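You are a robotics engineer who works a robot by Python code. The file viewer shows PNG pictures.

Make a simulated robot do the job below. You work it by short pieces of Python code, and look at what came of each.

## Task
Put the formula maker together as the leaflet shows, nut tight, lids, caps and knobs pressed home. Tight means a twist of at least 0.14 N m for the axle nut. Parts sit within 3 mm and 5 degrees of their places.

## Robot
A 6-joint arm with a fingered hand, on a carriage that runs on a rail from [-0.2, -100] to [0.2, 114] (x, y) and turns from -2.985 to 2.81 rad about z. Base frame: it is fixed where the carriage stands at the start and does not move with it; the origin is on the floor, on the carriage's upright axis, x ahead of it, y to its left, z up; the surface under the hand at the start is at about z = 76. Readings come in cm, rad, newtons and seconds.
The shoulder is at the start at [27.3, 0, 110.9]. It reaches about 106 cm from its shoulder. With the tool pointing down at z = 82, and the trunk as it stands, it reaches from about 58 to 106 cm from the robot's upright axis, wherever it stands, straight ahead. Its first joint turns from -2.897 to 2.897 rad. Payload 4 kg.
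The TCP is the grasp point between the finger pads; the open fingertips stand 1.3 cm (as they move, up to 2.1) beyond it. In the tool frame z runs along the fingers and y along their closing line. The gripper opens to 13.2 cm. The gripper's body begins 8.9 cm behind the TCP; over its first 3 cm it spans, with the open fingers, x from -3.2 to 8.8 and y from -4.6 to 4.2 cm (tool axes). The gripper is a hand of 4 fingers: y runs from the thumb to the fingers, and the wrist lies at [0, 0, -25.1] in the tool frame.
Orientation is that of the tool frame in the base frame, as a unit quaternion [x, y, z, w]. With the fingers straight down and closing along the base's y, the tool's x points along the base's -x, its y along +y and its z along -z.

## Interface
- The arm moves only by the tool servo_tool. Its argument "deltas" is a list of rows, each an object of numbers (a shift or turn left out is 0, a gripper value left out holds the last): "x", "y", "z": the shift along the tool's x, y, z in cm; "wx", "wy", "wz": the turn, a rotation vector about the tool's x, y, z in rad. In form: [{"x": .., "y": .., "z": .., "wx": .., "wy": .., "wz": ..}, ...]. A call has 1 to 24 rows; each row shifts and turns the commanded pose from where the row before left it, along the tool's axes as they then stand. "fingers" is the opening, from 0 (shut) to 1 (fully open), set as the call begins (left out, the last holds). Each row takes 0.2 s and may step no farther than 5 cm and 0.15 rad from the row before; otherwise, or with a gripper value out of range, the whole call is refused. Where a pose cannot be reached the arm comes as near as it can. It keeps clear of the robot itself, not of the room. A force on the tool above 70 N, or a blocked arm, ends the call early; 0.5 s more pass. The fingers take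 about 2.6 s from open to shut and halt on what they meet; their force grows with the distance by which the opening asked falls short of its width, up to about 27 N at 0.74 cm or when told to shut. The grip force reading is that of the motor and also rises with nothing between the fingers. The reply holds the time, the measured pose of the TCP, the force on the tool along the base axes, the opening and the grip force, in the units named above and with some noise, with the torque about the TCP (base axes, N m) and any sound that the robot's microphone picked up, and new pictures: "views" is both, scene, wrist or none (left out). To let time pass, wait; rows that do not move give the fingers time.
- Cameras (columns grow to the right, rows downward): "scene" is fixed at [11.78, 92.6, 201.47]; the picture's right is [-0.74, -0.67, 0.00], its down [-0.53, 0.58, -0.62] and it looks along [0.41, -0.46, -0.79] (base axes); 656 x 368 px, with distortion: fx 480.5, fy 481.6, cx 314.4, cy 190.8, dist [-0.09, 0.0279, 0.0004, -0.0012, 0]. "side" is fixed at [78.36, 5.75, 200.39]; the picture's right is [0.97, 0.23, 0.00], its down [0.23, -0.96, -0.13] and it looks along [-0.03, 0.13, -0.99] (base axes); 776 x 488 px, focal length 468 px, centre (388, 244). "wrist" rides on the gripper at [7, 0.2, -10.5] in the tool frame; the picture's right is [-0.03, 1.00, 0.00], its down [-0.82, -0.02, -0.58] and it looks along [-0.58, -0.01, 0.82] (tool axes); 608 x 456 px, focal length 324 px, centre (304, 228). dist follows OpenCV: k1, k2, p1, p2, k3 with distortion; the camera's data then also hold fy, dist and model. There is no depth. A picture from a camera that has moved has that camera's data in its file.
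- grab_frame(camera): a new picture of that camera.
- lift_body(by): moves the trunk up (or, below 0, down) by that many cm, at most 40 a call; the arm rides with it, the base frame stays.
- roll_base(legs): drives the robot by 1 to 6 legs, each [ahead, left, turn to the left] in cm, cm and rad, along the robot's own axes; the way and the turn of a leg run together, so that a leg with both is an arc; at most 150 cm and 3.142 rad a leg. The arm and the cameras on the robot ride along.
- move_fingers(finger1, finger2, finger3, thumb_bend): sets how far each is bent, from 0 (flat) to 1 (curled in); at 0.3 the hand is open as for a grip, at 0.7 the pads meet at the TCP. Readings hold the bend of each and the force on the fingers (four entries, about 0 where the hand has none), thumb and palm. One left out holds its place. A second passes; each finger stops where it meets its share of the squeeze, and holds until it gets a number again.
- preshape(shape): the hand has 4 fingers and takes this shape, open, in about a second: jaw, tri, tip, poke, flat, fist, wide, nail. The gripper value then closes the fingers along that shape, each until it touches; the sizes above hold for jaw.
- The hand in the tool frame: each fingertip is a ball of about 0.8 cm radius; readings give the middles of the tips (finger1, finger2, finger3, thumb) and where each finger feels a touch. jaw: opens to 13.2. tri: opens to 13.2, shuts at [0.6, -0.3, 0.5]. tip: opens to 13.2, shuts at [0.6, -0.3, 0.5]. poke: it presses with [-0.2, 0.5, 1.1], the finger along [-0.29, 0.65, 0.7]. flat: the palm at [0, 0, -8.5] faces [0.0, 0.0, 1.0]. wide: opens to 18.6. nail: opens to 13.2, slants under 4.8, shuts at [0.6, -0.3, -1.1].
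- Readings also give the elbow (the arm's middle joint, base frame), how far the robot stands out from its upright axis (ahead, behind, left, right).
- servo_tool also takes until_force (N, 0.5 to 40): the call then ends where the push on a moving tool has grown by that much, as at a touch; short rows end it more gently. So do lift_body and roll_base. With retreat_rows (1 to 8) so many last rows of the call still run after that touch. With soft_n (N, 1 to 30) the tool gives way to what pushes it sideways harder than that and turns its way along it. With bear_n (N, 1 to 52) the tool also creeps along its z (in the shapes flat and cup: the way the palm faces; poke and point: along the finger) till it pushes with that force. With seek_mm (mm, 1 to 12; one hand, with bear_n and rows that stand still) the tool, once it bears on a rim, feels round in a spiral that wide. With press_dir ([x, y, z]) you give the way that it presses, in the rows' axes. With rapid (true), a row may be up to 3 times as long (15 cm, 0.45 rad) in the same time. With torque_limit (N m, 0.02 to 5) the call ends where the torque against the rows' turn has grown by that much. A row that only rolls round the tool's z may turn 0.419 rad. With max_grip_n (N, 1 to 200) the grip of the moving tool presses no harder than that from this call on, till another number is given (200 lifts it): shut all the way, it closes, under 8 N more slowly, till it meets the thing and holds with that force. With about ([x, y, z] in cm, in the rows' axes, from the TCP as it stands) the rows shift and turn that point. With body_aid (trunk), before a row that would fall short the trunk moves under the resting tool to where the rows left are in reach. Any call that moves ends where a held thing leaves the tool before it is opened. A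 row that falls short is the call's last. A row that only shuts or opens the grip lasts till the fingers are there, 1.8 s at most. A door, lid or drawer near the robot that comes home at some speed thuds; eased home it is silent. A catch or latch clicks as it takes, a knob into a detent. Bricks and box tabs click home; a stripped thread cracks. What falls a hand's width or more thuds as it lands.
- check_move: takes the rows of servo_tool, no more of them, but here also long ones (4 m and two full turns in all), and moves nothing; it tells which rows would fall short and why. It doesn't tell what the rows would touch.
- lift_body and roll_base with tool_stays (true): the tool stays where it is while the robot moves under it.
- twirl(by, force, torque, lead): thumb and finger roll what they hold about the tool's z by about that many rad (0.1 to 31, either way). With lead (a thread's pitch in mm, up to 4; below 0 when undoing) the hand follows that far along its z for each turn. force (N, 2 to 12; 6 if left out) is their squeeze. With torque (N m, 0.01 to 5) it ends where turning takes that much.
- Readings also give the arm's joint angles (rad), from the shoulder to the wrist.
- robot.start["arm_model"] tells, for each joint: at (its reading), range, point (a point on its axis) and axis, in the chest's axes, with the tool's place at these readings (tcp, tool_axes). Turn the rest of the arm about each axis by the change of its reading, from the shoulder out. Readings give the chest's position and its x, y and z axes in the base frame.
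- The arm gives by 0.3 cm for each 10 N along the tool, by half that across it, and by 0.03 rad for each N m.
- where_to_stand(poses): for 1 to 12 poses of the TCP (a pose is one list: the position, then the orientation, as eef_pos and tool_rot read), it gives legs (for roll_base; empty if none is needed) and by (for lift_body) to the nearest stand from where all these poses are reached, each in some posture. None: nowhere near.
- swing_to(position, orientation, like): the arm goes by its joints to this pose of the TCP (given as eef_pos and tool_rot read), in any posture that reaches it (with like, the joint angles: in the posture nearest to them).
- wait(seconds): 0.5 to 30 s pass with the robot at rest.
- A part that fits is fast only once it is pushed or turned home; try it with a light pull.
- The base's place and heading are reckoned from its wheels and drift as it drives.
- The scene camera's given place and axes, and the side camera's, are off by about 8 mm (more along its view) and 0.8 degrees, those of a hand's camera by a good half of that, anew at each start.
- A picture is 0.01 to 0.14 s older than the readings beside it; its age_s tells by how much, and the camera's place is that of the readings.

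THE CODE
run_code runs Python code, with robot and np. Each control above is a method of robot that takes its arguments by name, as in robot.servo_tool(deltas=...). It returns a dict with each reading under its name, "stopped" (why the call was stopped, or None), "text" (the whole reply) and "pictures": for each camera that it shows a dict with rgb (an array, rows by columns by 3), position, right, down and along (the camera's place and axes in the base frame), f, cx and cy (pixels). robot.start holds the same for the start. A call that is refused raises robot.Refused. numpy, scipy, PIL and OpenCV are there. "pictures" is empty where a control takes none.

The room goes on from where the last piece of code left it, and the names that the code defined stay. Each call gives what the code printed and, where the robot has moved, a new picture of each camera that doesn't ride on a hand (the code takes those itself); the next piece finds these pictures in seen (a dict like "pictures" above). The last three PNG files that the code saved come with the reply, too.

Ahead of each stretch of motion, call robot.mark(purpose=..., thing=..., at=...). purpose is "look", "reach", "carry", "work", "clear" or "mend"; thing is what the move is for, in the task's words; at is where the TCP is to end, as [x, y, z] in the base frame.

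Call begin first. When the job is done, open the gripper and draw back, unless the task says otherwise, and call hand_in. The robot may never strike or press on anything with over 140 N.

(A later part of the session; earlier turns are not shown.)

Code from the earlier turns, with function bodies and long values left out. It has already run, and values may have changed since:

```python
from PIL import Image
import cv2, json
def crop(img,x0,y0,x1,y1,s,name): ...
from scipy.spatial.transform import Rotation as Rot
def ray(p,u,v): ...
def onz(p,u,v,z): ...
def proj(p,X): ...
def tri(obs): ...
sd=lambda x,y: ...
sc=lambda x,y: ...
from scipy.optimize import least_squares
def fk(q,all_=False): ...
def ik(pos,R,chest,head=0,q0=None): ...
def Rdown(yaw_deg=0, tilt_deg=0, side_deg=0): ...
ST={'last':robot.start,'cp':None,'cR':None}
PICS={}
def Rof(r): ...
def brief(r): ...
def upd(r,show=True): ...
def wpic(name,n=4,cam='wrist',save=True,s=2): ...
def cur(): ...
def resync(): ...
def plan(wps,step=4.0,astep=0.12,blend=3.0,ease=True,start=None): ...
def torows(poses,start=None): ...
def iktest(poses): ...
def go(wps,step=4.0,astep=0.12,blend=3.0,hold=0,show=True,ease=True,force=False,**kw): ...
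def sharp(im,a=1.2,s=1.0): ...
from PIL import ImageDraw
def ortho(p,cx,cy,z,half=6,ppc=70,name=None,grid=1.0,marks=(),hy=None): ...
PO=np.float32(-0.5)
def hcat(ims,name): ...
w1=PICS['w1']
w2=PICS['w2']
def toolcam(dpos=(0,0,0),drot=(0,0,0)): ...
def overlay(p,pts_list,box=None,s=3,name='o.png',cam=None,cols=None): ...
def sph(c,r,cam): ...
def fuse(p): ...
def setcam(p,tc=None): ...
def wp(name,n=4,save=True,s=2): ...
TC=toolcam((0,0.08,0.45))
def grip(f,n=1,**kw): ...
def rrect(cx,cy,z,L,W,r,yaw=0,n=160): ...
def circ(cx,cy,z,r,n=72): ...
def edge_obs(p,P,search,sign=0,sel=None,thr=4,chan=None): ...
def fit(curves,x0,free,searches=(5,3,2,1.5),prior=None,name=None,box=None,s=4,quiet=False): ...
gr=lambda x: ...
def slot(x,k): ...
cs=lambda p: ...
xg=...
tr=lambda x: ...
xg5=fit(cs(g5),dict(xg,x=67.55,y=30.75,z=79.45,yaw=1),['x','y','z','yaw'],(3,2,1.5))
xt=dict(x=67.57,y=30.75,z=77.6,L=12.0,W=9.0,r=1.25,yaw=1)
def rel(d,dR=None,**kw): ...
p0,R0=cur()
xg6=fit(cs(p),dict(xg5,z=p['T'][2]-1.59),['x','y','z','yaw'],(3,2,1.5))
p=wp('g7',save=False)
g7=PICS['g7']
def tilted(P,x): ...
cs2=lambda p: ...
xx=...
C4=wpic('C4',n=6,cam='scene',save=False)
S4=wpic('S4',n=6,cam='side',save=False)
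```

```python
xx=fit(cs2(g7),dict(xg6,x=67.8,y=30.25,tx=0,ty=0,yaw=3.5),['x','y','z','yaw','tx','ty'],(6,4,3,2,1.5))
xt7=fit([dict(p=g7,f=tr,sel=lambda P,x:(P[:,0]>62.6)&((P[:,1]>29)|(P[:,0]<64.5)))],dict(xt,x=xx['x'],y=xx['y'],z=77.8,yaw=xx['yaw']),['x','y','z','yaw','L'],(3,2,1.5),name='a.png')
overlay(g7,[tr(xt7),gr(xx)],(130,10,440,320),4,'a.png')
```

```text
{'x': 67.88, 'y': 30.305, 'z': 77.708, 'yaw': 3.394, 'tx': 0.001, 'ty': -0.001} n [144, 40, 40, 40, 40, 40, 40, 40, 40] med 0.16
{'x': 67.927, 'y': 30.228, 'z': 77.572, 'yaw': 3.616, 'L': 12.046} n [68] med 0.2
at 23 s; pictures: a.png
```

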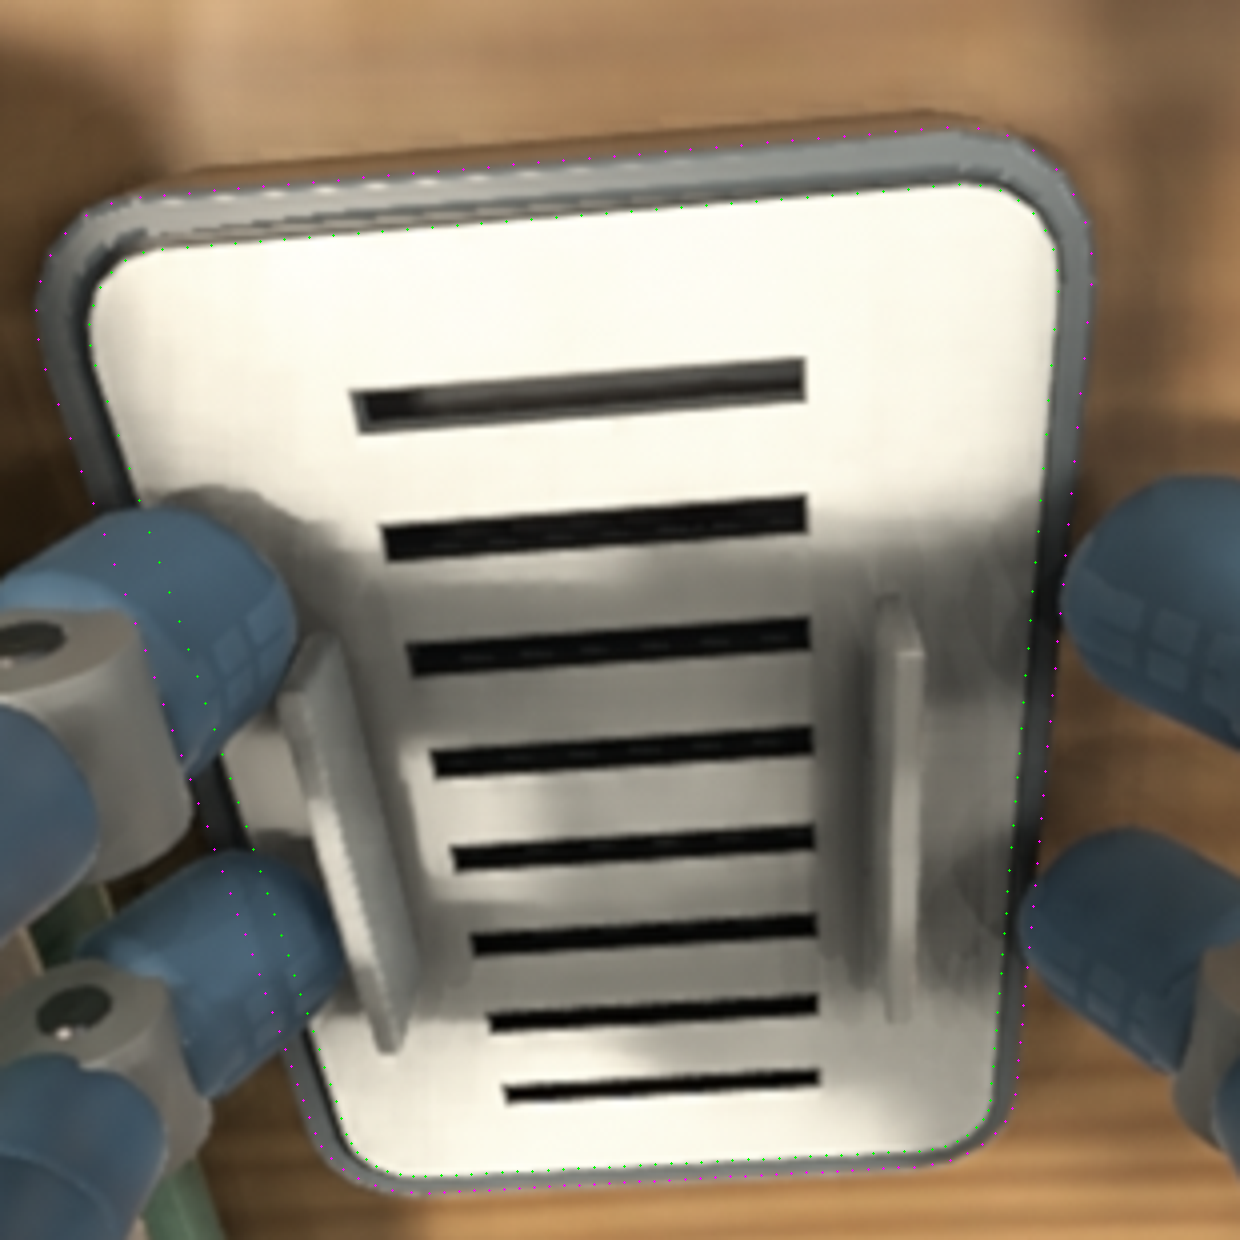

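```python
TCb=dict(TC); TCb['position']=TC['position']+np.array([3.6,0,0])
def fing(near,far): return tri([(TC,near[0]/2,near[1]/2),(TCb,far[0]/2,far[1]/2)])
print('open R',fing((1090,316),(1004,515)),'L',fing((110,349),(212,538)))
print('9.9 R',fing((1039,315),(964,513)),'L',fing((191,345),(252,532)))
print('7.2 R',fing((974,312),(913,508)),'L',fing((263,343),(302,524)))
print('5.1 R',fing((920,310),(871,504)),'L',fing((325,340),(339,519)))
def onx(u,v,x):
    o,d=ray(TC,u/2,v/2); return o+d*(x-o[0])/d[0]
for uv in [(1170,441),(1185,444),(1153,436),(1110,427)]: print(onx(*uv,2.95))
def pose_at(pt_tool,world,R): return np.array(world,float)-R@np.array(pt_tool,float),R
PIN=(1.8,0,0.5)
th=44
Rp=Rdown(-90+3.5,th); Rq=Rdown(-270,th)
path=[((67.6,32,84),Rdown(-5,0)),pose_at(PIN,(67.9,36,84),Rdown(-70,35)),pose_at(PIN,(67.7,33.5,80),Rp),pose_at(PIN,(67.85,31.2,77.2),Rp),
 pose_at(PIN,(68,33,88),Rp),pose_at(PIN,(68,30,98),Rdown(-120,th)),pose_at(PIN,(68,10,100),Rdown(-190,th)),pose_at(PIN,(68,-7.5,99),Rdown(-255,th)),pose_at(PIN,(68,-7.5,87),Rq),pose_at(PIN,(66.4,-3.5,85.5),Rq),pose_at(PIN,(66.3,4.9,78.3),Rq)]
poses=plan(path); e,qs=iktest(poses); print(e,len(poses)); print(qs[::2])
```

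```text
open R (array([ 3.29,  6.81, -1.63]), [0.0, 0.0]) L (array([ 3.2 , -6.79, -1.74]), [0.03, 0.03])
9.9 R (array([ 3.29,  6.17, -1.54]), [0.0, 0.0]) L (array([ 2.98, -6.19, -1.26]), [0.14, 0.14])
7.2 R (array([ 3.28,  5.36, -1.37]), [0.01, 0.01]) L (array([ 2.81, -5.42, -0.87]), [0.21, 0.21])
5.1 R (array([ 3.26,  4.68, -1.21]), [0.02, 0.02]) L (array([ 2.83, -4.61, -0.79]), [0.34, 0.34])
[ 2.95  6.27 -4.19]
[ 2.95  6.39 -4.25]
[ 2.95  6.16 -4.08]
[ 2.95  5.81 -3.89]
3.2148239437767426e-10 50
[[-0.37  0.67  0.    2.21  0.    0.26 -1.18]
 [-0.43  0.6   0.    2.22 -0.26  0.29 -0.67]
 [-0.51  0.6   0.    2.23 -0.66  0.32 -0.01]
 [-0.59  0.62  0.    2.21 -0.85  0.43  0.46]
 [-0.65  0.65  0.    2.17 -0.9   0.56  0.77]
 [-0.7   0.7   0.    2.11 -0.88  0.7   0.99]
 [-0.73  0.78  0.    2.01 -0.8   0.86  1.14]
 [-0.71  0.91  0.    1.9  -0.72  1.    1.25]
 [-0.69  0.84  0.    1.94 -0.72  1.01  1.23]
 [-0.68  0.72  0.    1.92 -0.62  1.14  1.15]
 [-0.61  0.68  0.    1.84 -0.48  1.29  1.17]
 [-0.53  0.64  0.    1.79 -0.37  1.42  1.22]
 [-0.41  0.63  0.    1.77 -0.29  1.47  1.29]
 [-0.28  0.62  0.    1.76 -0.21  1.5   1.36]
 [-0.15  0.62  0.    1.75 -0.14  1.52  1.43]
 [-0.01  0.62  0.    1.74 -0.07  1.54  1.5 ]
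 [ 0.13  0.62  0.    1.73  0.    1.56  1.57]
 [ 0.26  0.63  0.    1.71  0.07  1.57  1.65]
 [ 0.39  0.65  0.    1.69  0.15  1.56  1.73]
 [ 0.51  0.66  0.    1.67  0.23  1.55  1.81]
 [ 0.62  0.67  0.    1.66  0.32  1.53  1.9 ]
 [ 0.72  0.68  0.    1.67  0.41  1.47  1.99]
 [ 0.76  0.79  0.    1.74  0.51  1.27  1.99]
 [ 0.73  0.82  0.    1.91  0.62  1.08  1.92]
 [ 0.64  0.89  0.    2.    0.76  0.94  1.82]]
at 23 s; pictures: none, as the robot has not moved
```

```python
resync(); ST['cp']=PICS['g7']['T'].copy(); ST['cR']=PICS['g7']['Q'].copy()
tgt=pose_at(PIN,(67.7,35.5,84),Rdown(-75,24))
robot.mark(purpose='reach',thing='drip tray',at=pose_at(PIN,(67.85,31,77.2),Rp)[0].tolist())
r=go([((67.55,31.0,81.5),None)],step=2.5,show=False)
r=go([((67.6,34,85),Rdown(-15,3)),tgt],step=3,astep=0.14,fingers=1.0)
p=wp('t1'); print(p['T'])
```

```text
t=26.6 pos=[68.02, 34.06, 85.04] z_ax=[0.101, -0.398, -0.912] yaw=-75.2 F=[-0.3, -0.4, 0.5] T=[0.03, 0.0, -0.01] gap=13.19 grip=0.1 ff=[0.0, 0.1, 0.0, 0.0, 0.1, 0.0]
   | joints allow a turn about the tool's z of: [1.92, -3.84]
[67.99 33.99 85.13]
at 27 s; pictures: scene, side, t1.png
```

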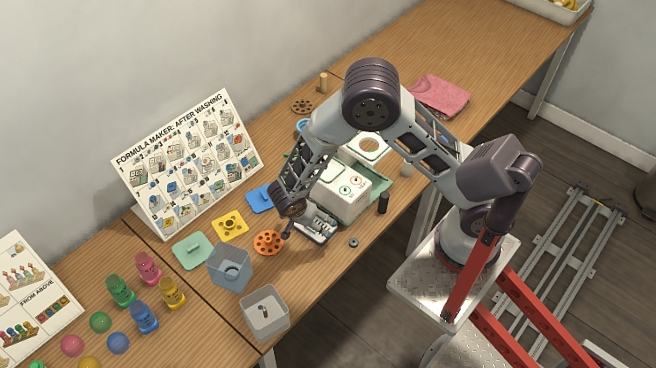

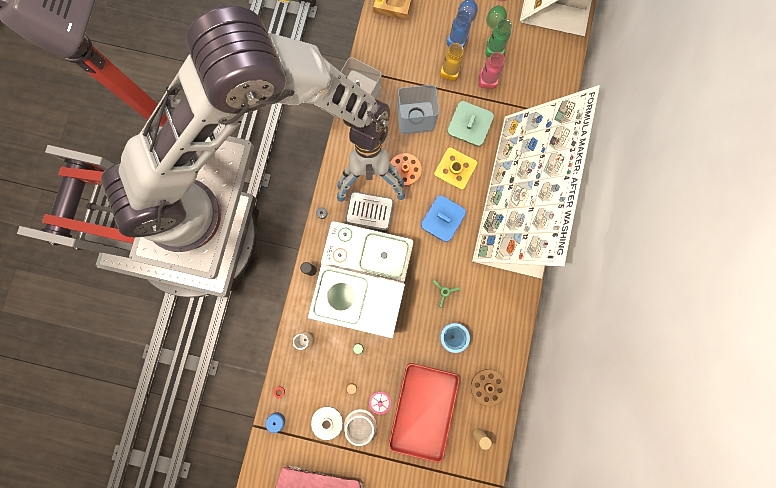

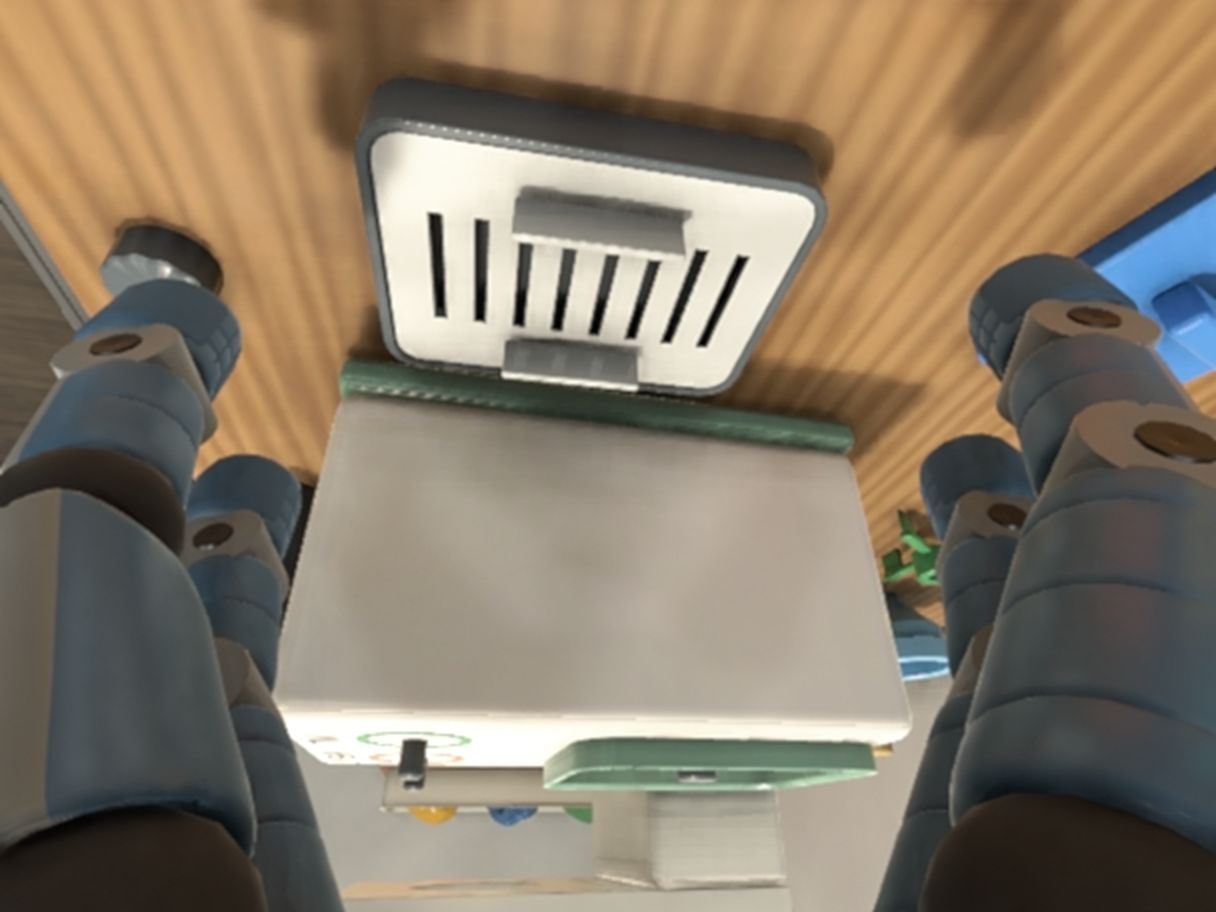

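```python
t1=PICS['t1']
xc=fit(cs2(t1),dict(xx),['x','y','z','yaw'],(14,10,7,5,3,2,1.5),name='a.png')
xc=fit(cs2(t1),xc,['x','y','z','yaw','tx','ty'],(2,1.5))
```

```text
{'x': 68.217, 'y': 30.611, 'z': 77.486, 'yaw': 3.498} n [144, 40, 40, 26, 26, 26, 26, 40, 40] med 0.23
{'x': 68.221, 'y': 30.625, 'z': 77.499, 'yaw': 3.308, 'tx': -0.005, 'ty': 0.0} n [144, 40, 40, 26, 26, 26, 26, 40, 40] med 0.19
at 27 s; pictures: a.png
```

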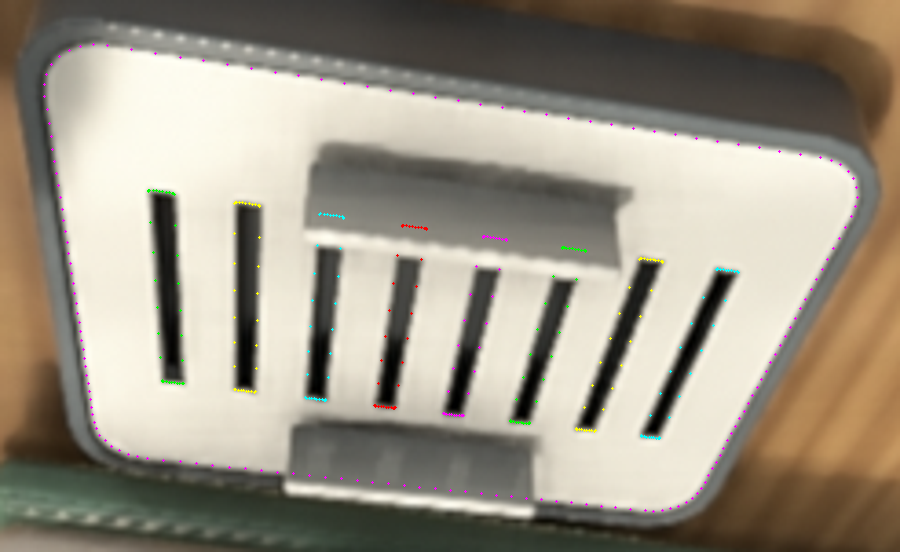

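```python
BA={'obs':[],'G':{},'prior':{}}
def ba_add(obj,pic,curves,x,free,search=1.5):
    """obj: name; x: dict of params (initial); free: keys that are solved"""
    if obj not in BA['G']: BA['G'][obj]=(dict(x),list(free))
    for c in curves:
        P=c['f'](x); sel=c['sel'](P,x) if 'sel' in c else None
        i,t,n=edge_obs(PICS[pic],P,search,c.get('sign',0),sel,c.get('thr',4),c.get('chan'))
        if len(i): BA['obs'].append((obj,pic,c['f'],i,t,n))
def ba_solve(sp=0.06,sr=0.0015,apply=True):
    global TC,MOUNT
    pics=sorted({o[1] for o in BA['obs']}); objs=list(BA['G'])
    v0=list(MOUNT)+[0]*(6*len(pics)); keys=[]
    for o in objs:
        for k in BA['G'][o][1]: keys.append((o,k)); v0.append(BA['G'][o][0][k])
    n0=6+6*len(pics)
    def unpack(v):
        tc=toolcam(v[:3],v[3:6]); cams={}
        for j,k in enumerate(pics):
            e=v[6+6*j:12+6*j]; p=PICS[k]; R=Rot.from_rotvec(e[3:]).as_matrix()@p['Q']; t=p['T']+e[:3]
            cams[k]=dict(position=t+R@tc['position'],right=R@tc['right'],down=R@tc['down'],along=R@tc['along'],f=324.5,cx=304.,cy=228.)
        X={o:dict(BA['G'][o][0]) for o in objs}
        for (o,k),val in zip(keys,v[n0:]): X[o][k]=val
        return cams,X
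    def res(v):
        cams,X=unpack(v); out=[]
        for o,pic,f,i,t,n in BA['obs']:
            r=np.sum((proj(cams[pic],f(X[o])[i])-t)*n,1)/0.3
            out.append(np.sign(r)*np.sqrt(np.log1p(r*r))*0.5)
        out+= [v[:3]/0.45,v[3:6]/0.008,(v[6:n0].reshape(-1,6)/[sp,sp,sp,sr,sr,sr]).ravel()]
        return np.concatenate(out)
    r=least_squares(res,np.array(v0,float),x_scale='jac',max_nfev=25)
    cov=np.linalg.pinv(r.jac.T@r.jac); sg=np.sqrt(np.diag(cov))
    print('mount',np.round(r.x[:3],3).tolist(),np.round(r.x[3:6],4).tolist(),'+-',np.round(sg[:6],4).tolist())
    cams,X=unpack(r.x)
    for j,k in enumerate(pics): print(' ',k,np.round(r.x[6+6*j:9+6*j],2).tolist(),np.round(r.x[9+6*j:12+6*j],4).tolist())
    for o in objs: print(o,{k:round(float(X[o][k]),3) for k in BA['G'][o][1]})
    if apply:
        MOUNT=r.x[:6].copy(); TC=toolcam(MOUNT[:3],MOUNT[3:])
        for o in objs: BA['G'][o]=(X[o],BA['G'][o][1])
        for k,p in PICS.items():
            if 'T' in p: setcam(p)
    return X
MOUNT=np.array([0,0.08,0.45,0,0,0.])
xa=fit(cs(PICS['g1']),dict(xg,x=61.3,y=42.7,yaw=-6.5),['x','y','z','yaw'],(3,2,1.5))
ba_add('grA','g1',cs(PICS['g1']),xa,['x','y','z','yaw'])
xb=fit(cs(PICS['g2']),dict(xg,x=60.79,y=49.3,yaw=-2.6),['x','y','z','yaw'],(3,2,1.5)); ba_add('grB','g2',cs(PICS['g2']),xb,['x','y','z','yaw'])
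xb=fit(cs(PICS['g3']),dict(xg,x=60.75,y=49.36,yaw=-2.6),['x','y','z','yaw'],(3,2,1.5)); ba_add('grB','g3',cs(PICS['g3']),xb,['x','y','z','yaw'])
ba_add('grC','g7',cs(g7),xx,['x','y','z','yaw']); ba_add('grC','t1',cs(t1),xc,['x','y','z','yaw'])
X=ba_solve()
```

```text
{'x': 61.294, 'y': 42.749, 'z': 76.377, 'yaw': -6.544} n [160, 40, 40, 40, 40, 40, 40, 40, 40] med 0.11
{'x': 60.782, 'y': 49.289, 'z': 76.273, 'yaw': -2.596} n [86, 40, 40, 40, 27, 15, 17, 22, 13] med 0.17
{'x': 60.764, 'y': 49.357, 'z': 76.223, 'yaw': -2.565} n [149, 40, 40, 40, 40, 40, 40, 40, 40] med 0.18
mount [-0.46, 0.109, 0.188] [-0.0011, 0.0003, 0.0036] +- [0.1131, 0.136, 0.4214, 0.0014, 0.001, 0.0048]
  g1 [0.0, 0.0, 0.0] [-0.0, 0.0, -0.0]
  g2 [-0.02, 0.05, -0.03] [-0.0005, -0.0003, 0.0002]
  g3 [0.02, -0.05, 0.03] [0.0001, 0.0004, -0.0001]
  g7 [-0.0, 0.0, -0.02] [-0.0, 0.0004, 0.0001]
  t1 [0.0, -0.0, 0.02] [-0.0003, -0.0006, -0.0001]
grA {'x': 61.75, 'y': 42.735, 'z': 76.639, 'yaw': -6.753}
grB {'x': 61.238, 'y': 49.307, 'z': 76.51, 'yaw': -2.783}
grC {'x': 68.33, 'y': 30.328, 'z': 77.943, 'yaw': 3.197}
at 27 s; pictures: none, as the robot has not moved
```

```python
def sync(p):
    ST['cp']=p['T'].copy(); ST['cR']=p['Q'].copy()
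Rp=Rdown(-90+3.3,44)
print('cmd-meas',ST['cp']-PICS['t1']['T'])
sync(PICS['t1'])
a=Rp[:,2]
P_pick=np.array([68.33,30.67,77.35])
robot.mark(purpose='reach',thing='drip tray',at=pose_at(PIN,P_pick,Rp)[0].tolist())
r=go([pose_at(PIN,P_pick+[-0.1,1.5,3.0],Rp),pose_at(PIN,P_pick+[0,0,0.8],Rp)],step=2,astep=0.1,blend=1.5)
p=wp('t2'); print(p['T']+p['Q']@np.array(PIN))
xc2=fit(cs2(p),dict(X['grC'],tx=0,ty=0),['x','y','z','yaw'],(5,3,2,1.5))
```

```text
cmd-meas [0.09 0.12 0.06]
t=28.5 pos=[68.49, 29.86, 79.85] z_ax=[0.044, -0.69, -0.723] yaw=-86.6 F=[0.3, -0.8, 0.6] T=[0.0, 0.0, -0.04] gap=13.19 grip=0.1 ff=[0.1, 0.1, 0.0, 0.0, 0.1, 0.0]
   | joints allow a turn about the tool's z of: [1.745, -4.189]
[68.47 30.64 78.27]
{'x': 68.324, 'y': 30.311, 'z': 77.914, 'yaw': 3.3} n [144, 40, 37, 18, 18, 18, 18, 39, 40] med 0.32
at 28 s; pictures: scene, side, t2.png
```

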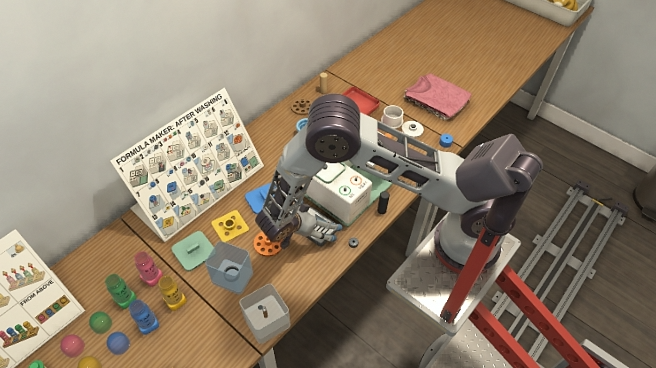

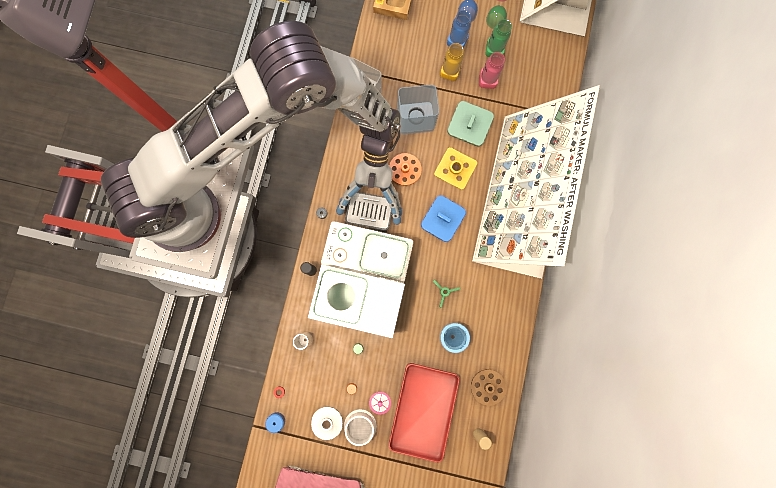

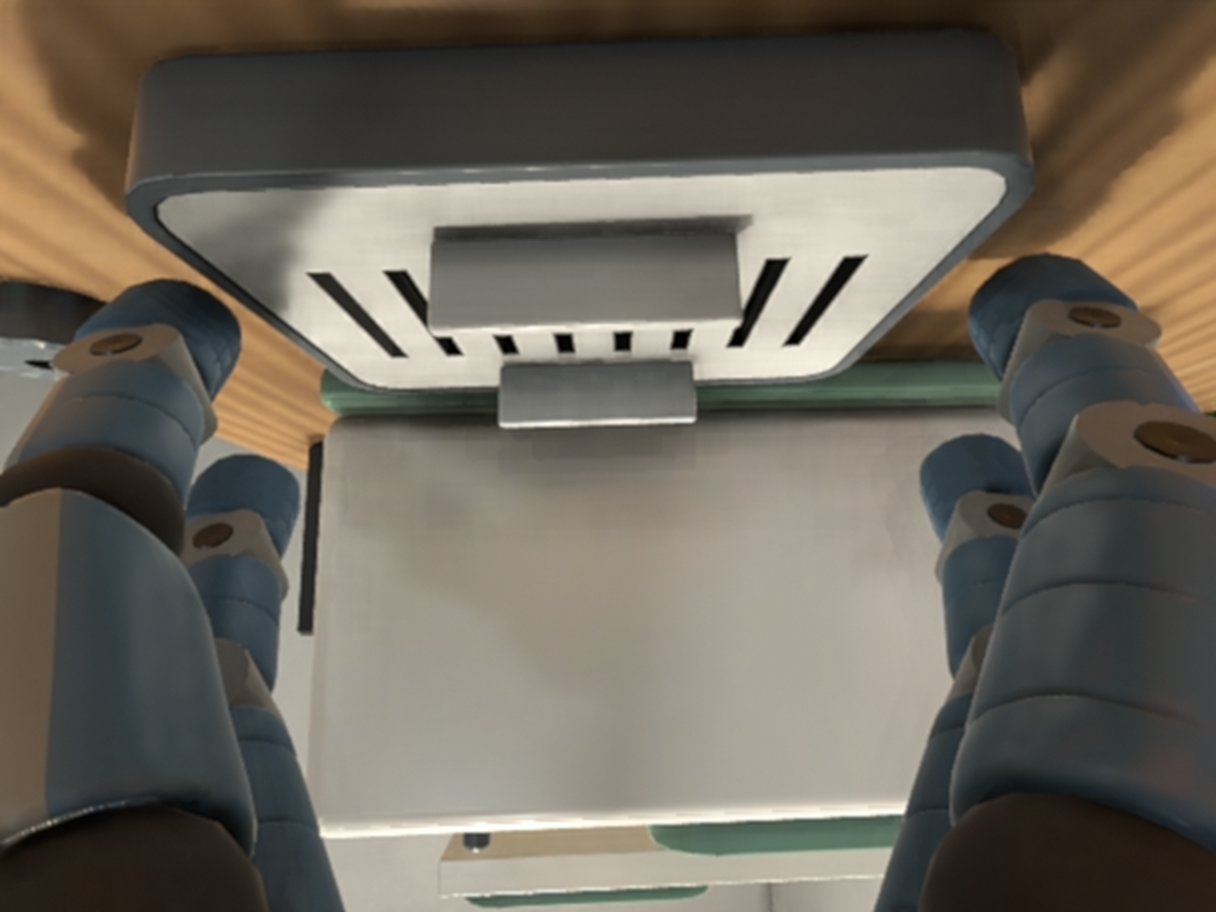

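```python
ba_add('grC','t2',cs(PICS['t2'])[:3]+cs(PICS['t2'])[-2:],xc2,['x','y','z','yaw'])
r=rel([-0.14,0,-0.92],step=0.35,ease=False,until_force=3)
r=grip(0.8,max_grip_n=14)
print(r['fingertips'])
p=wp('t3'); print(p['T']+p['Q']@np.array(PIN))
xc3=fit(cs2(p),dict(xc2),['x','y','z','yaw'],(5,3,2,1.5))
```

```text
t=29.5 pos=[68.36, 29.89, 78.83] z_ax=[0.044, -0.69, -0.723] yaw=-86.6 F=[-0.3, 0.8, -0.6] T=[0.0, -0.06, 0.0] gap=13.19 grip=0.0 ff=[0.1, 0.0, 0.1, 0.0, 0.0, 0.1]
   | joints allow a turn about the tool's z of: [1.571, -4.189]
t=31.0 pos=[68.35, 29.89, 78.83] z_ax=[0.04, -0.691, -0.722] yaw=-86.7 F=[0.8, 1.2, 2.0] T=[-0.01, 0.12, -0.04] gap=8.53 grip=5.0 ff=[11.5, 0.0, 0.0, 0.2, 11.6, 0.0]
   | mean force: [-0.08, -0.07, 0.11] | touch: [[1.72, 6.02, 0.38], -, -, [1.88, -6.04, -0.39]] | joints allow a turn about the tool's z of: [1.571, -4.189]
[[1.73, 6.47, 0.51], [-1.8, 3.75, 0.71], [-1.81, -3.69, 0.81], [1.83, -6.62, 0.6]]
[68.27 30.7  77.29]
{'x': 68.384, 'y': 30.316, 'z': 77.887, 'yaw': 3.341} n [142, 38, 21, 0, 0, 0, 2, 23, 40] med 0.23
at 31 s; pictures: scene, side, t3.png
```

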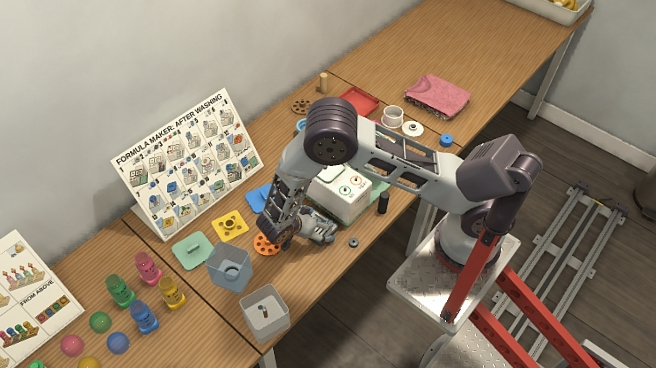

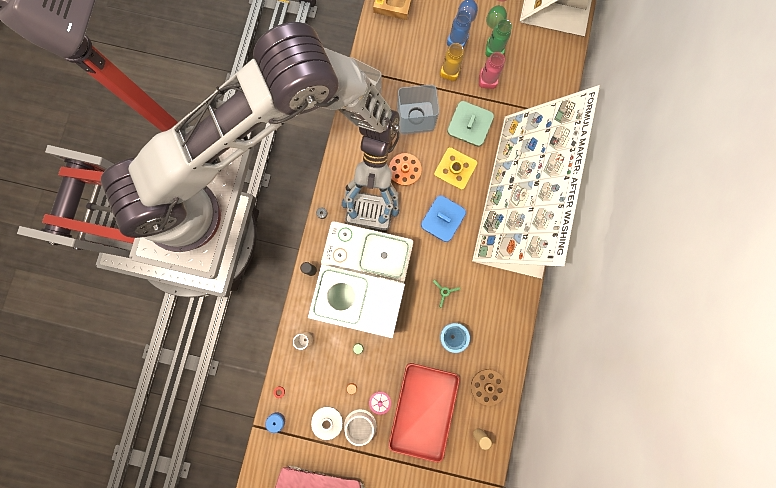

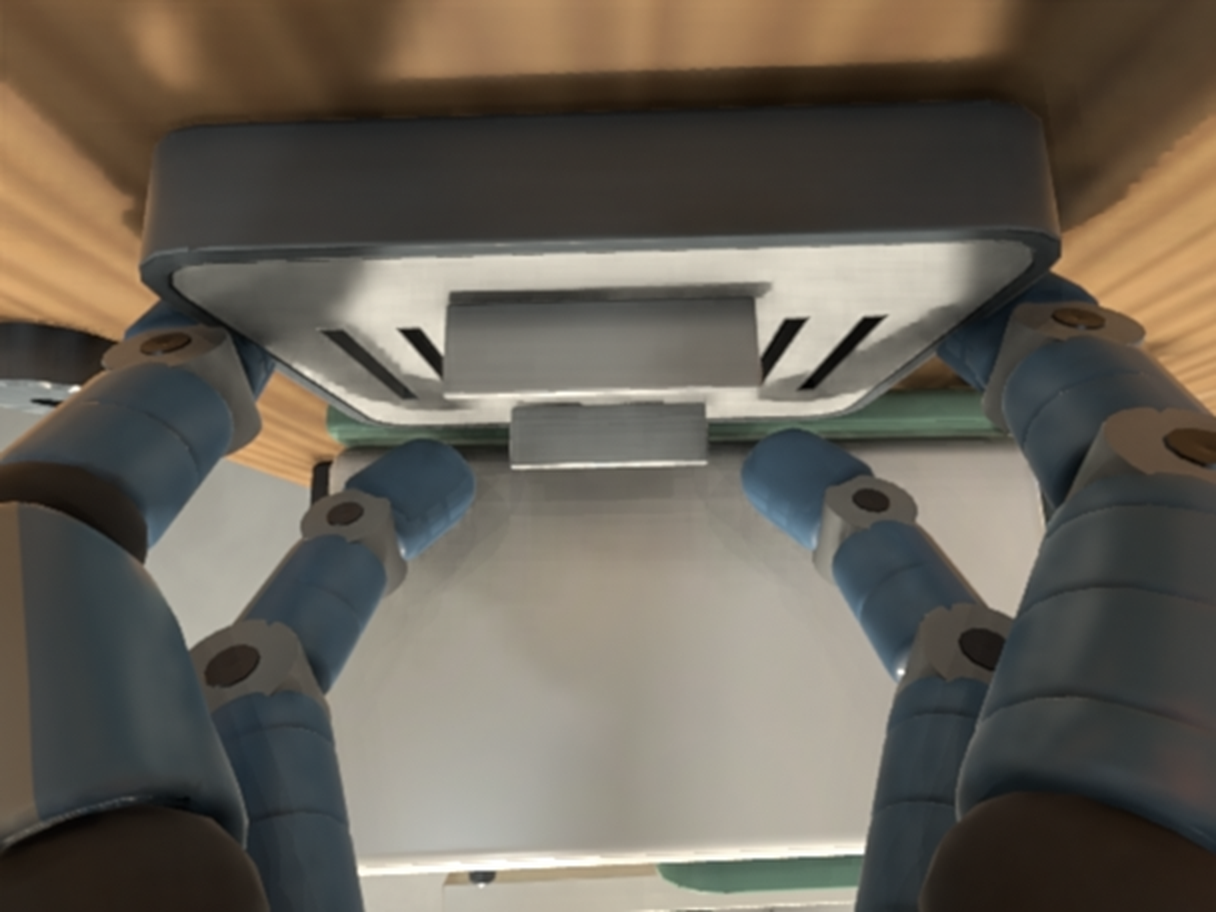

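```python
t3=PICS['t3']
def obj_in_hand(p,x):
    Ro=Rot.from_euler('z',x['yaw'],degrees=True).as_matrix(); Ro=Rot.from_rotvec([x.get('ty',0),-x.get('tx',0),0]).as_matrix()@Ro
    return p['Q'].T@(np.array([x['x'],x['y'],x['z']])-p['T']), p['Q'].T@Ro
Hg,HR=obj_in_hand(t3,dict(xc3,tx=0,ty=0)); print(Hg)
def grate_curves(p,Hg,HR):
    def tf(P,x):
        R=p['Q']@HR@Rot.from_rotvec([x['rx'],x['ry'],x['rz']]).as_matrix(); t=p['T']+p['Q']@Hg+p['Q']@HR@np.array([x['x'],x['y'],x['z']])
        return P@R.T+t
    z=dict(xg,x=0,y=0,z=0,yaw=0)
    return [dict(p=p,f=lambda x:tf(gr(z),x),sign=-1)]+[dict(p=p,f=lambda x,k=k:tf(slot(z,k),x),sign=1) for k in(0,1,6,7)]
Z6=dict(x=0,y=0,z=0,rx=0,ry=0,rz=0)
robot.mark(purpose='carry',thing='drip tray with grate',at=[66.5,6,79.8])
r=rel([0,1.5,8],step=2.0)
p=wp('t4'); print(r['fingertips'])
d=fit(grate_curves(p,Hg,HR),Z6,list(Z6),(4,3,2,1.5))
```

```text
[1.11 0.09 0.34]
t=32.7 pos=[68.19, 31.39, 86.76] z_ax=[0.039, -0.691, -0.722] yaw=-86.8 F=[-0.3, 0.6, -0.2] T=[0.0, -0.03, -0.02] gap=10.42 grip=1.2 ff=[3.9, 0.0, 0.0, 0.0, 3.7, 0.1]
   | touch: [[1.94, 5.82, 0.42], -, -, [2.02, -6.06, -0.16]] | joints allow a turn about the tool's z of: [1.745, -4.189]
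[[1.73, 6.47, 0.51], [-1.81, 5.57, 0.72], [-1.84, -5.49, 0.7], [1.94, -6.82, 0.41]]
{'x': -0.177, 'y': 0.228, 'z': 0.064, 'rx': -0.028, 'ry': -0.037, 'rz': 0.086} n [35, 7, 3, 1, 2] med 0.1
at 33 s; pictures: scene, side, t4.png
```

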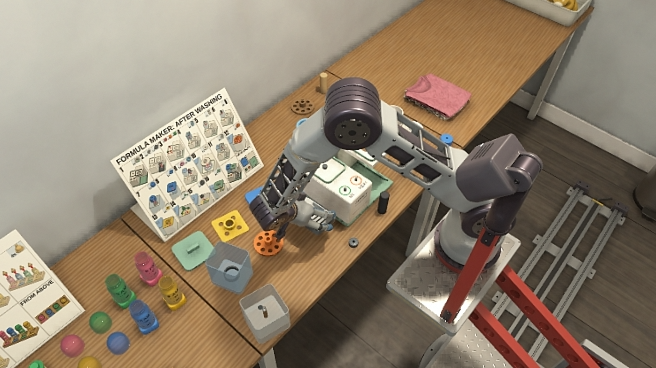

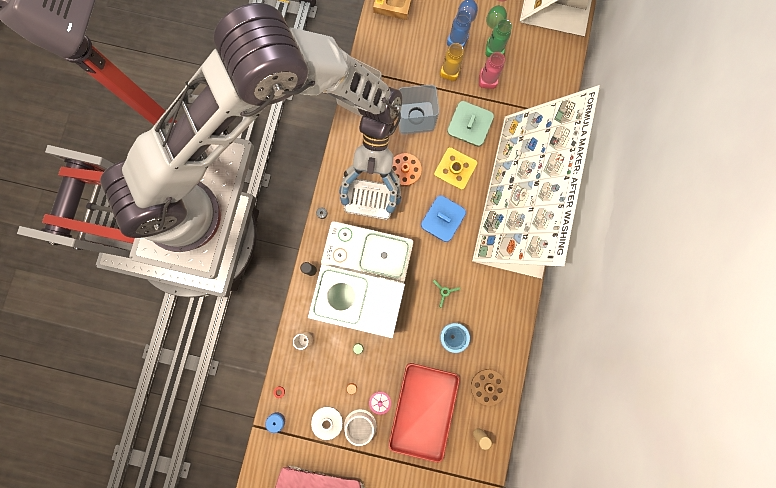

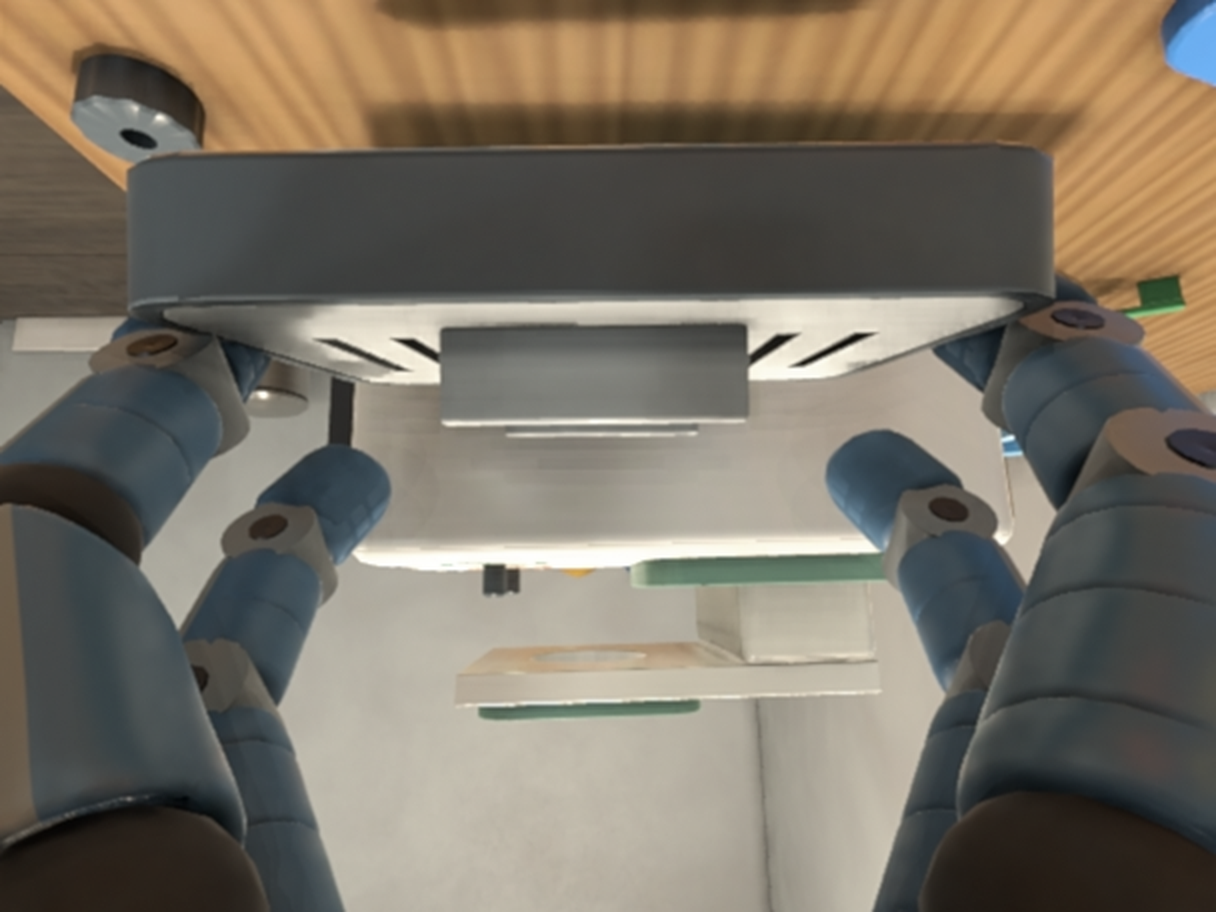

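```python
r=grip(0.6,max_grip_n=16)
p=wp('t5',save=False); print(r['fingertips'])
def tray_curves(p,Hg,HR):
    def tf(P,x):
        R=p['Q']@HR@Rot.from_rotvec([x['rx'],x['ry'],x['rz']]).as_matrix(); t=p['T']+p['Q']@Hg+p['Q']@HR@np.array([x['x'],x['y'],x['z']])
        return P@R.T+t
    return tf
def traymodel(p,x):
    tf=tray_curves(p,Hg,HR); z=dict(xg,x=0,y=0,z=0,yaw=0)
    ribs=[rrect(0,s*2.72,1.3,4.4,0.3,0.01,0,40) for s in(1,-1)]
    return [tf(gr(z),x),tf(rrect(0,0,-0.1,12,9,1.25),x),tf(rrect(0,0,-1.7,12,9,1.25),x)]+[tf(q,x) for q in ribs]+[tf(slot(z,k),x) for k in(0,1,6,7)]
overlay(t3,traymodel(t3,Z6),(50,30,560,250),3.2,'a.png')
d=fit(grate_curves(p,Hg,HR),dict(Z6,rx=0.16,x=-0.15,z=-0.1),list(Z6),(6,4,3,2,1.5))
overlay(p,traymodel(p,d),(50,30,560,250),3.2,'b.png')
```

```text
t=33.6 pos=[68.2, 31.39, 86.74] z_ax=[0.039, -0.691, -0.722] yaw=-86.8 F=[-0.4, -0.1, -0.4] T=[0.01, 0.02, 0.01] gap=7.59 grip=10.6 ff=[20.6, 0.0, 0.0, 0.0, 20.4, 0.0]
   | mean force: [-0.17, 0.08, -0.81] | touch: [[1.94, 6.19, 0.42], -, -, [1.9, -5.93, -0.09]] | joints allow a turn about the tool's z of: [1.745, -4.189]
[[1.85, 6.52, 0.43], [-1.88, 2.67, 0.47], [-1.79, -2.64, 0.43], [1.88, -6.31, 0.52]]
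{'x': -0.008, 'y': -0.065, 'z': -0.216, 'rx': 0.215, 'ry': -0.018, 'rz': -0.017} n [132, 39, 22, 23, 38] med 0.2
at 34 s; pictures: scene, side, a.png, b.png
```

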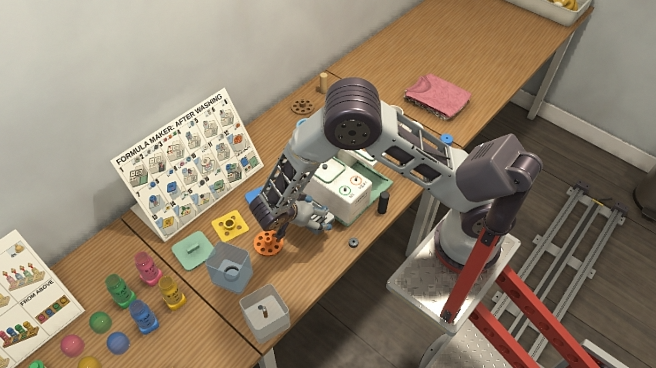

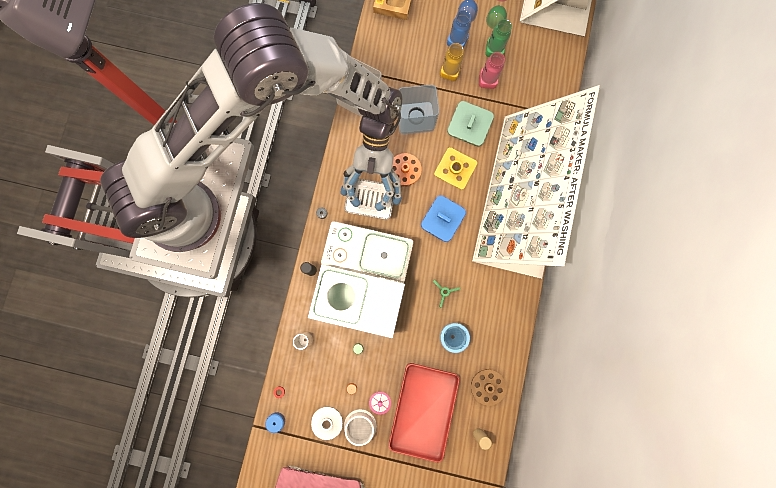

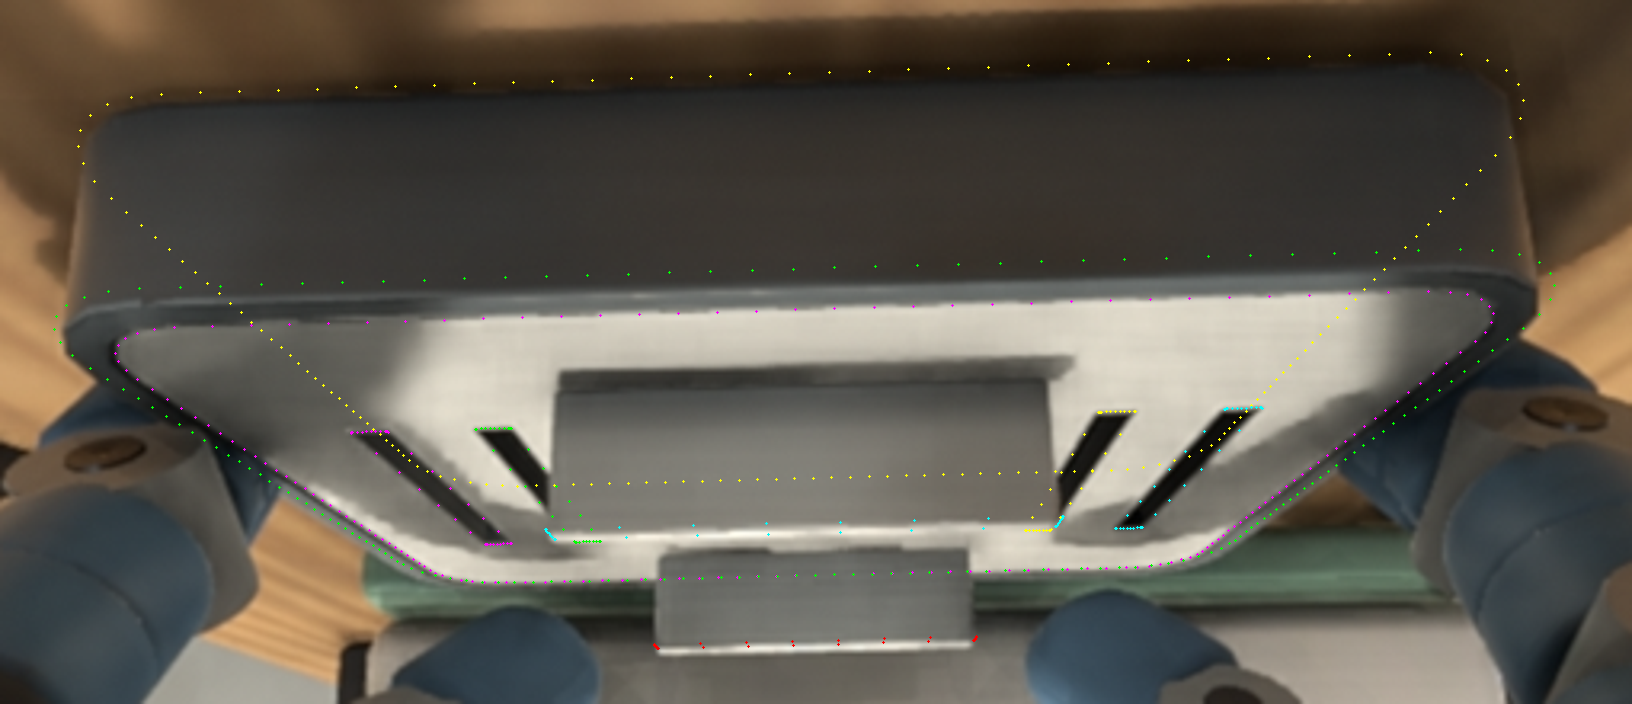

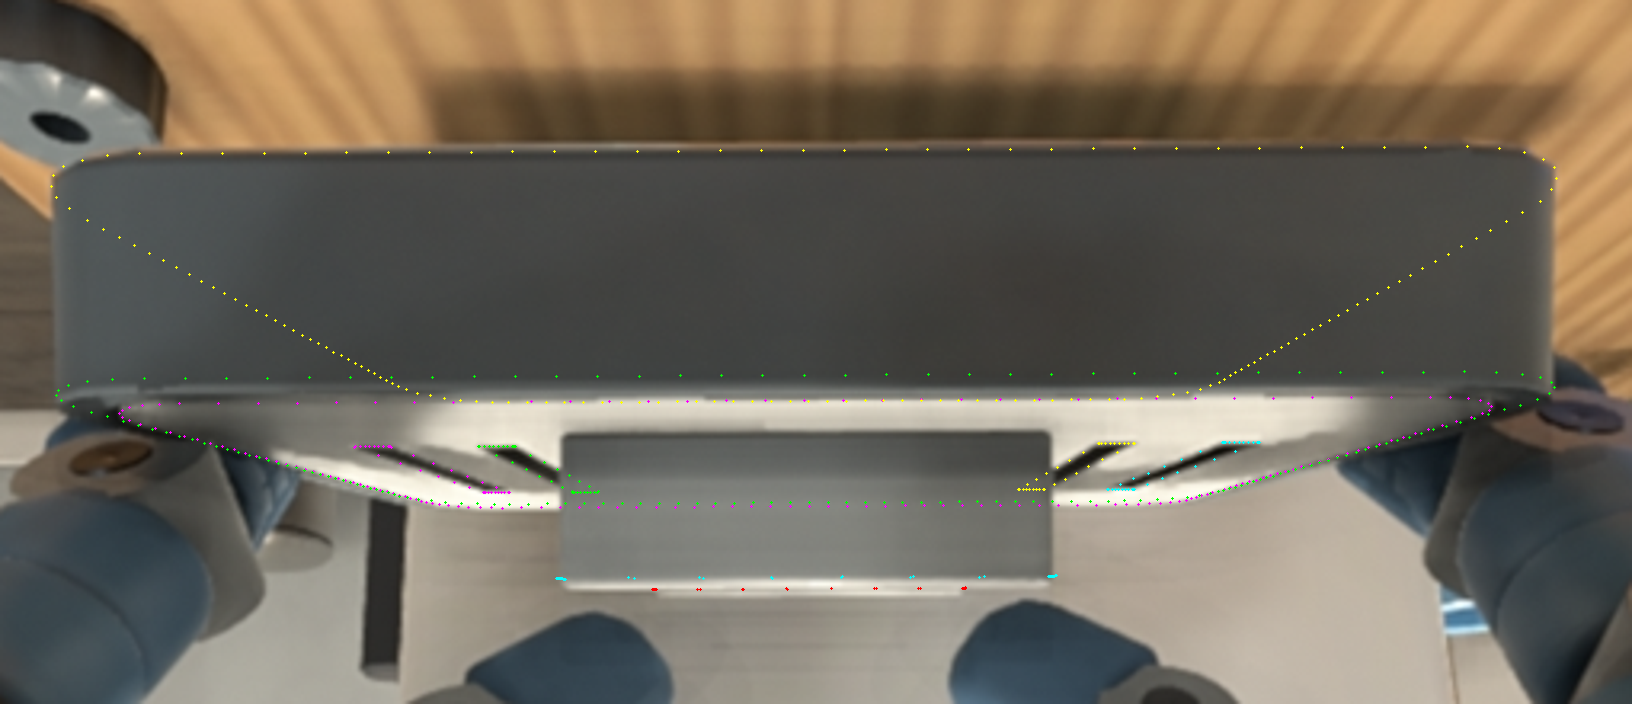

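```python
X=ba_solve()
for k in ('t4','t5','t3'): setcam(PICS[k])
hcat([ortho(w1,70,2.5,77.25,7.5,60,hy=4.5),ortho(w2,70,3.5,77.25,7.5,60,hy=6),],'a.png')
hcat([ortho(w1,72,4,95.0,11,42,hy=7),ortho(w2,72,9,95.0,11,42,hy=12),],'b.png')
def orthoplane(p,o,eu,ev,ur,vr,ppc=50,name=None):
    n=int((vr[1]-vr[0])*ppc); m=int((ur[1]-ur[0])*ppc)
    V,U=np.meshgrid(vr[1]-(np.arange(n)+.5)/ppc,ur[0]+(np.arange(m)+.5)/ppc,indexing='ij')
    P=np.array(o,float)+U.reshape(-1,1)*np.array(eu,float)+V.reshape(-1,1)*np.array(ev,float)
    uv=proj(p,P).reshape(n,m,2).astype(np.float32)+PO
    I=Image.fromarray(cv2.remap(p['rgb'],uv[...,0],uv[...,1],cv2.INTER_CUBIC)); d=ImageDraw.Draw(I,'RGBA')
    for v in np.arange(np.ceil(vr[0]),vr[1]): y=(vr[1]-v)*ppc; d.line([(0,y),(m,y)],fill=(0,255,255,70)); d.text((2,y+1),f'{v:g}',fill=(255,0,0,255))
    for u in np.arange(np.ceil(ur[0]),ur[1]): x=(u-ur[0])*ppc; d.line([(x,0),(x,n)],fill=(0,255,255,70)); d.text((x+2,2),f'{u:g}',fill=(255,0,0,255))
    if name: I.save(name)
    return I
hcat([orthoplane(PICS['t1'],(0,23.2,0),(1,0,0),(0,0,1),(58,84),(75,92),36),orthoplane(PICS['t5'],(0,12.2,0),(1,0,0),(0,0,1),(58,84),(86,98),36)],'c.png')
```

```text
mount [-0.475, 0.126, 0.17] [-0.0012, 0.0006, 0.0065] +- [0.0922, 0.1053, 0.237, 0.0014, 0.0009, 0.0026]
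  g1 [0.0, 0.0, 0.0] [-0.0, 0.0, -0.0]
  g2 [-0.03, 0.05, -0.03] [-0.0006, -0.0004, 0.0002]
  g3 [0.03, -0.05, 0.03] [0.0001, 0.0003, -0.0001]
  g7 [-0.01, -0.0, -0.03] [-0.0, 0.0003, -0.0001]
  t1 [0.01, -0.01, 0.02] [-0.0005, -0.0003, -0.0001]
  t2 [-0.0, 0.01, 0.01] [0.0004, -0.0003, 0.0001]
grA {'x': 61.764, 'y': 42.729, 'z': 76.655, 'yaw': -6.923}
grB {'x': 61.259, 'y': 49.305, 'z': 76.528, 'yaw': -2.953}
grC {'x': 68.334, 'y': 30.321, 'z': 77.955, 'yaw': 3.016}
at 34 s; pictures: a.png, b.png, c.png
```

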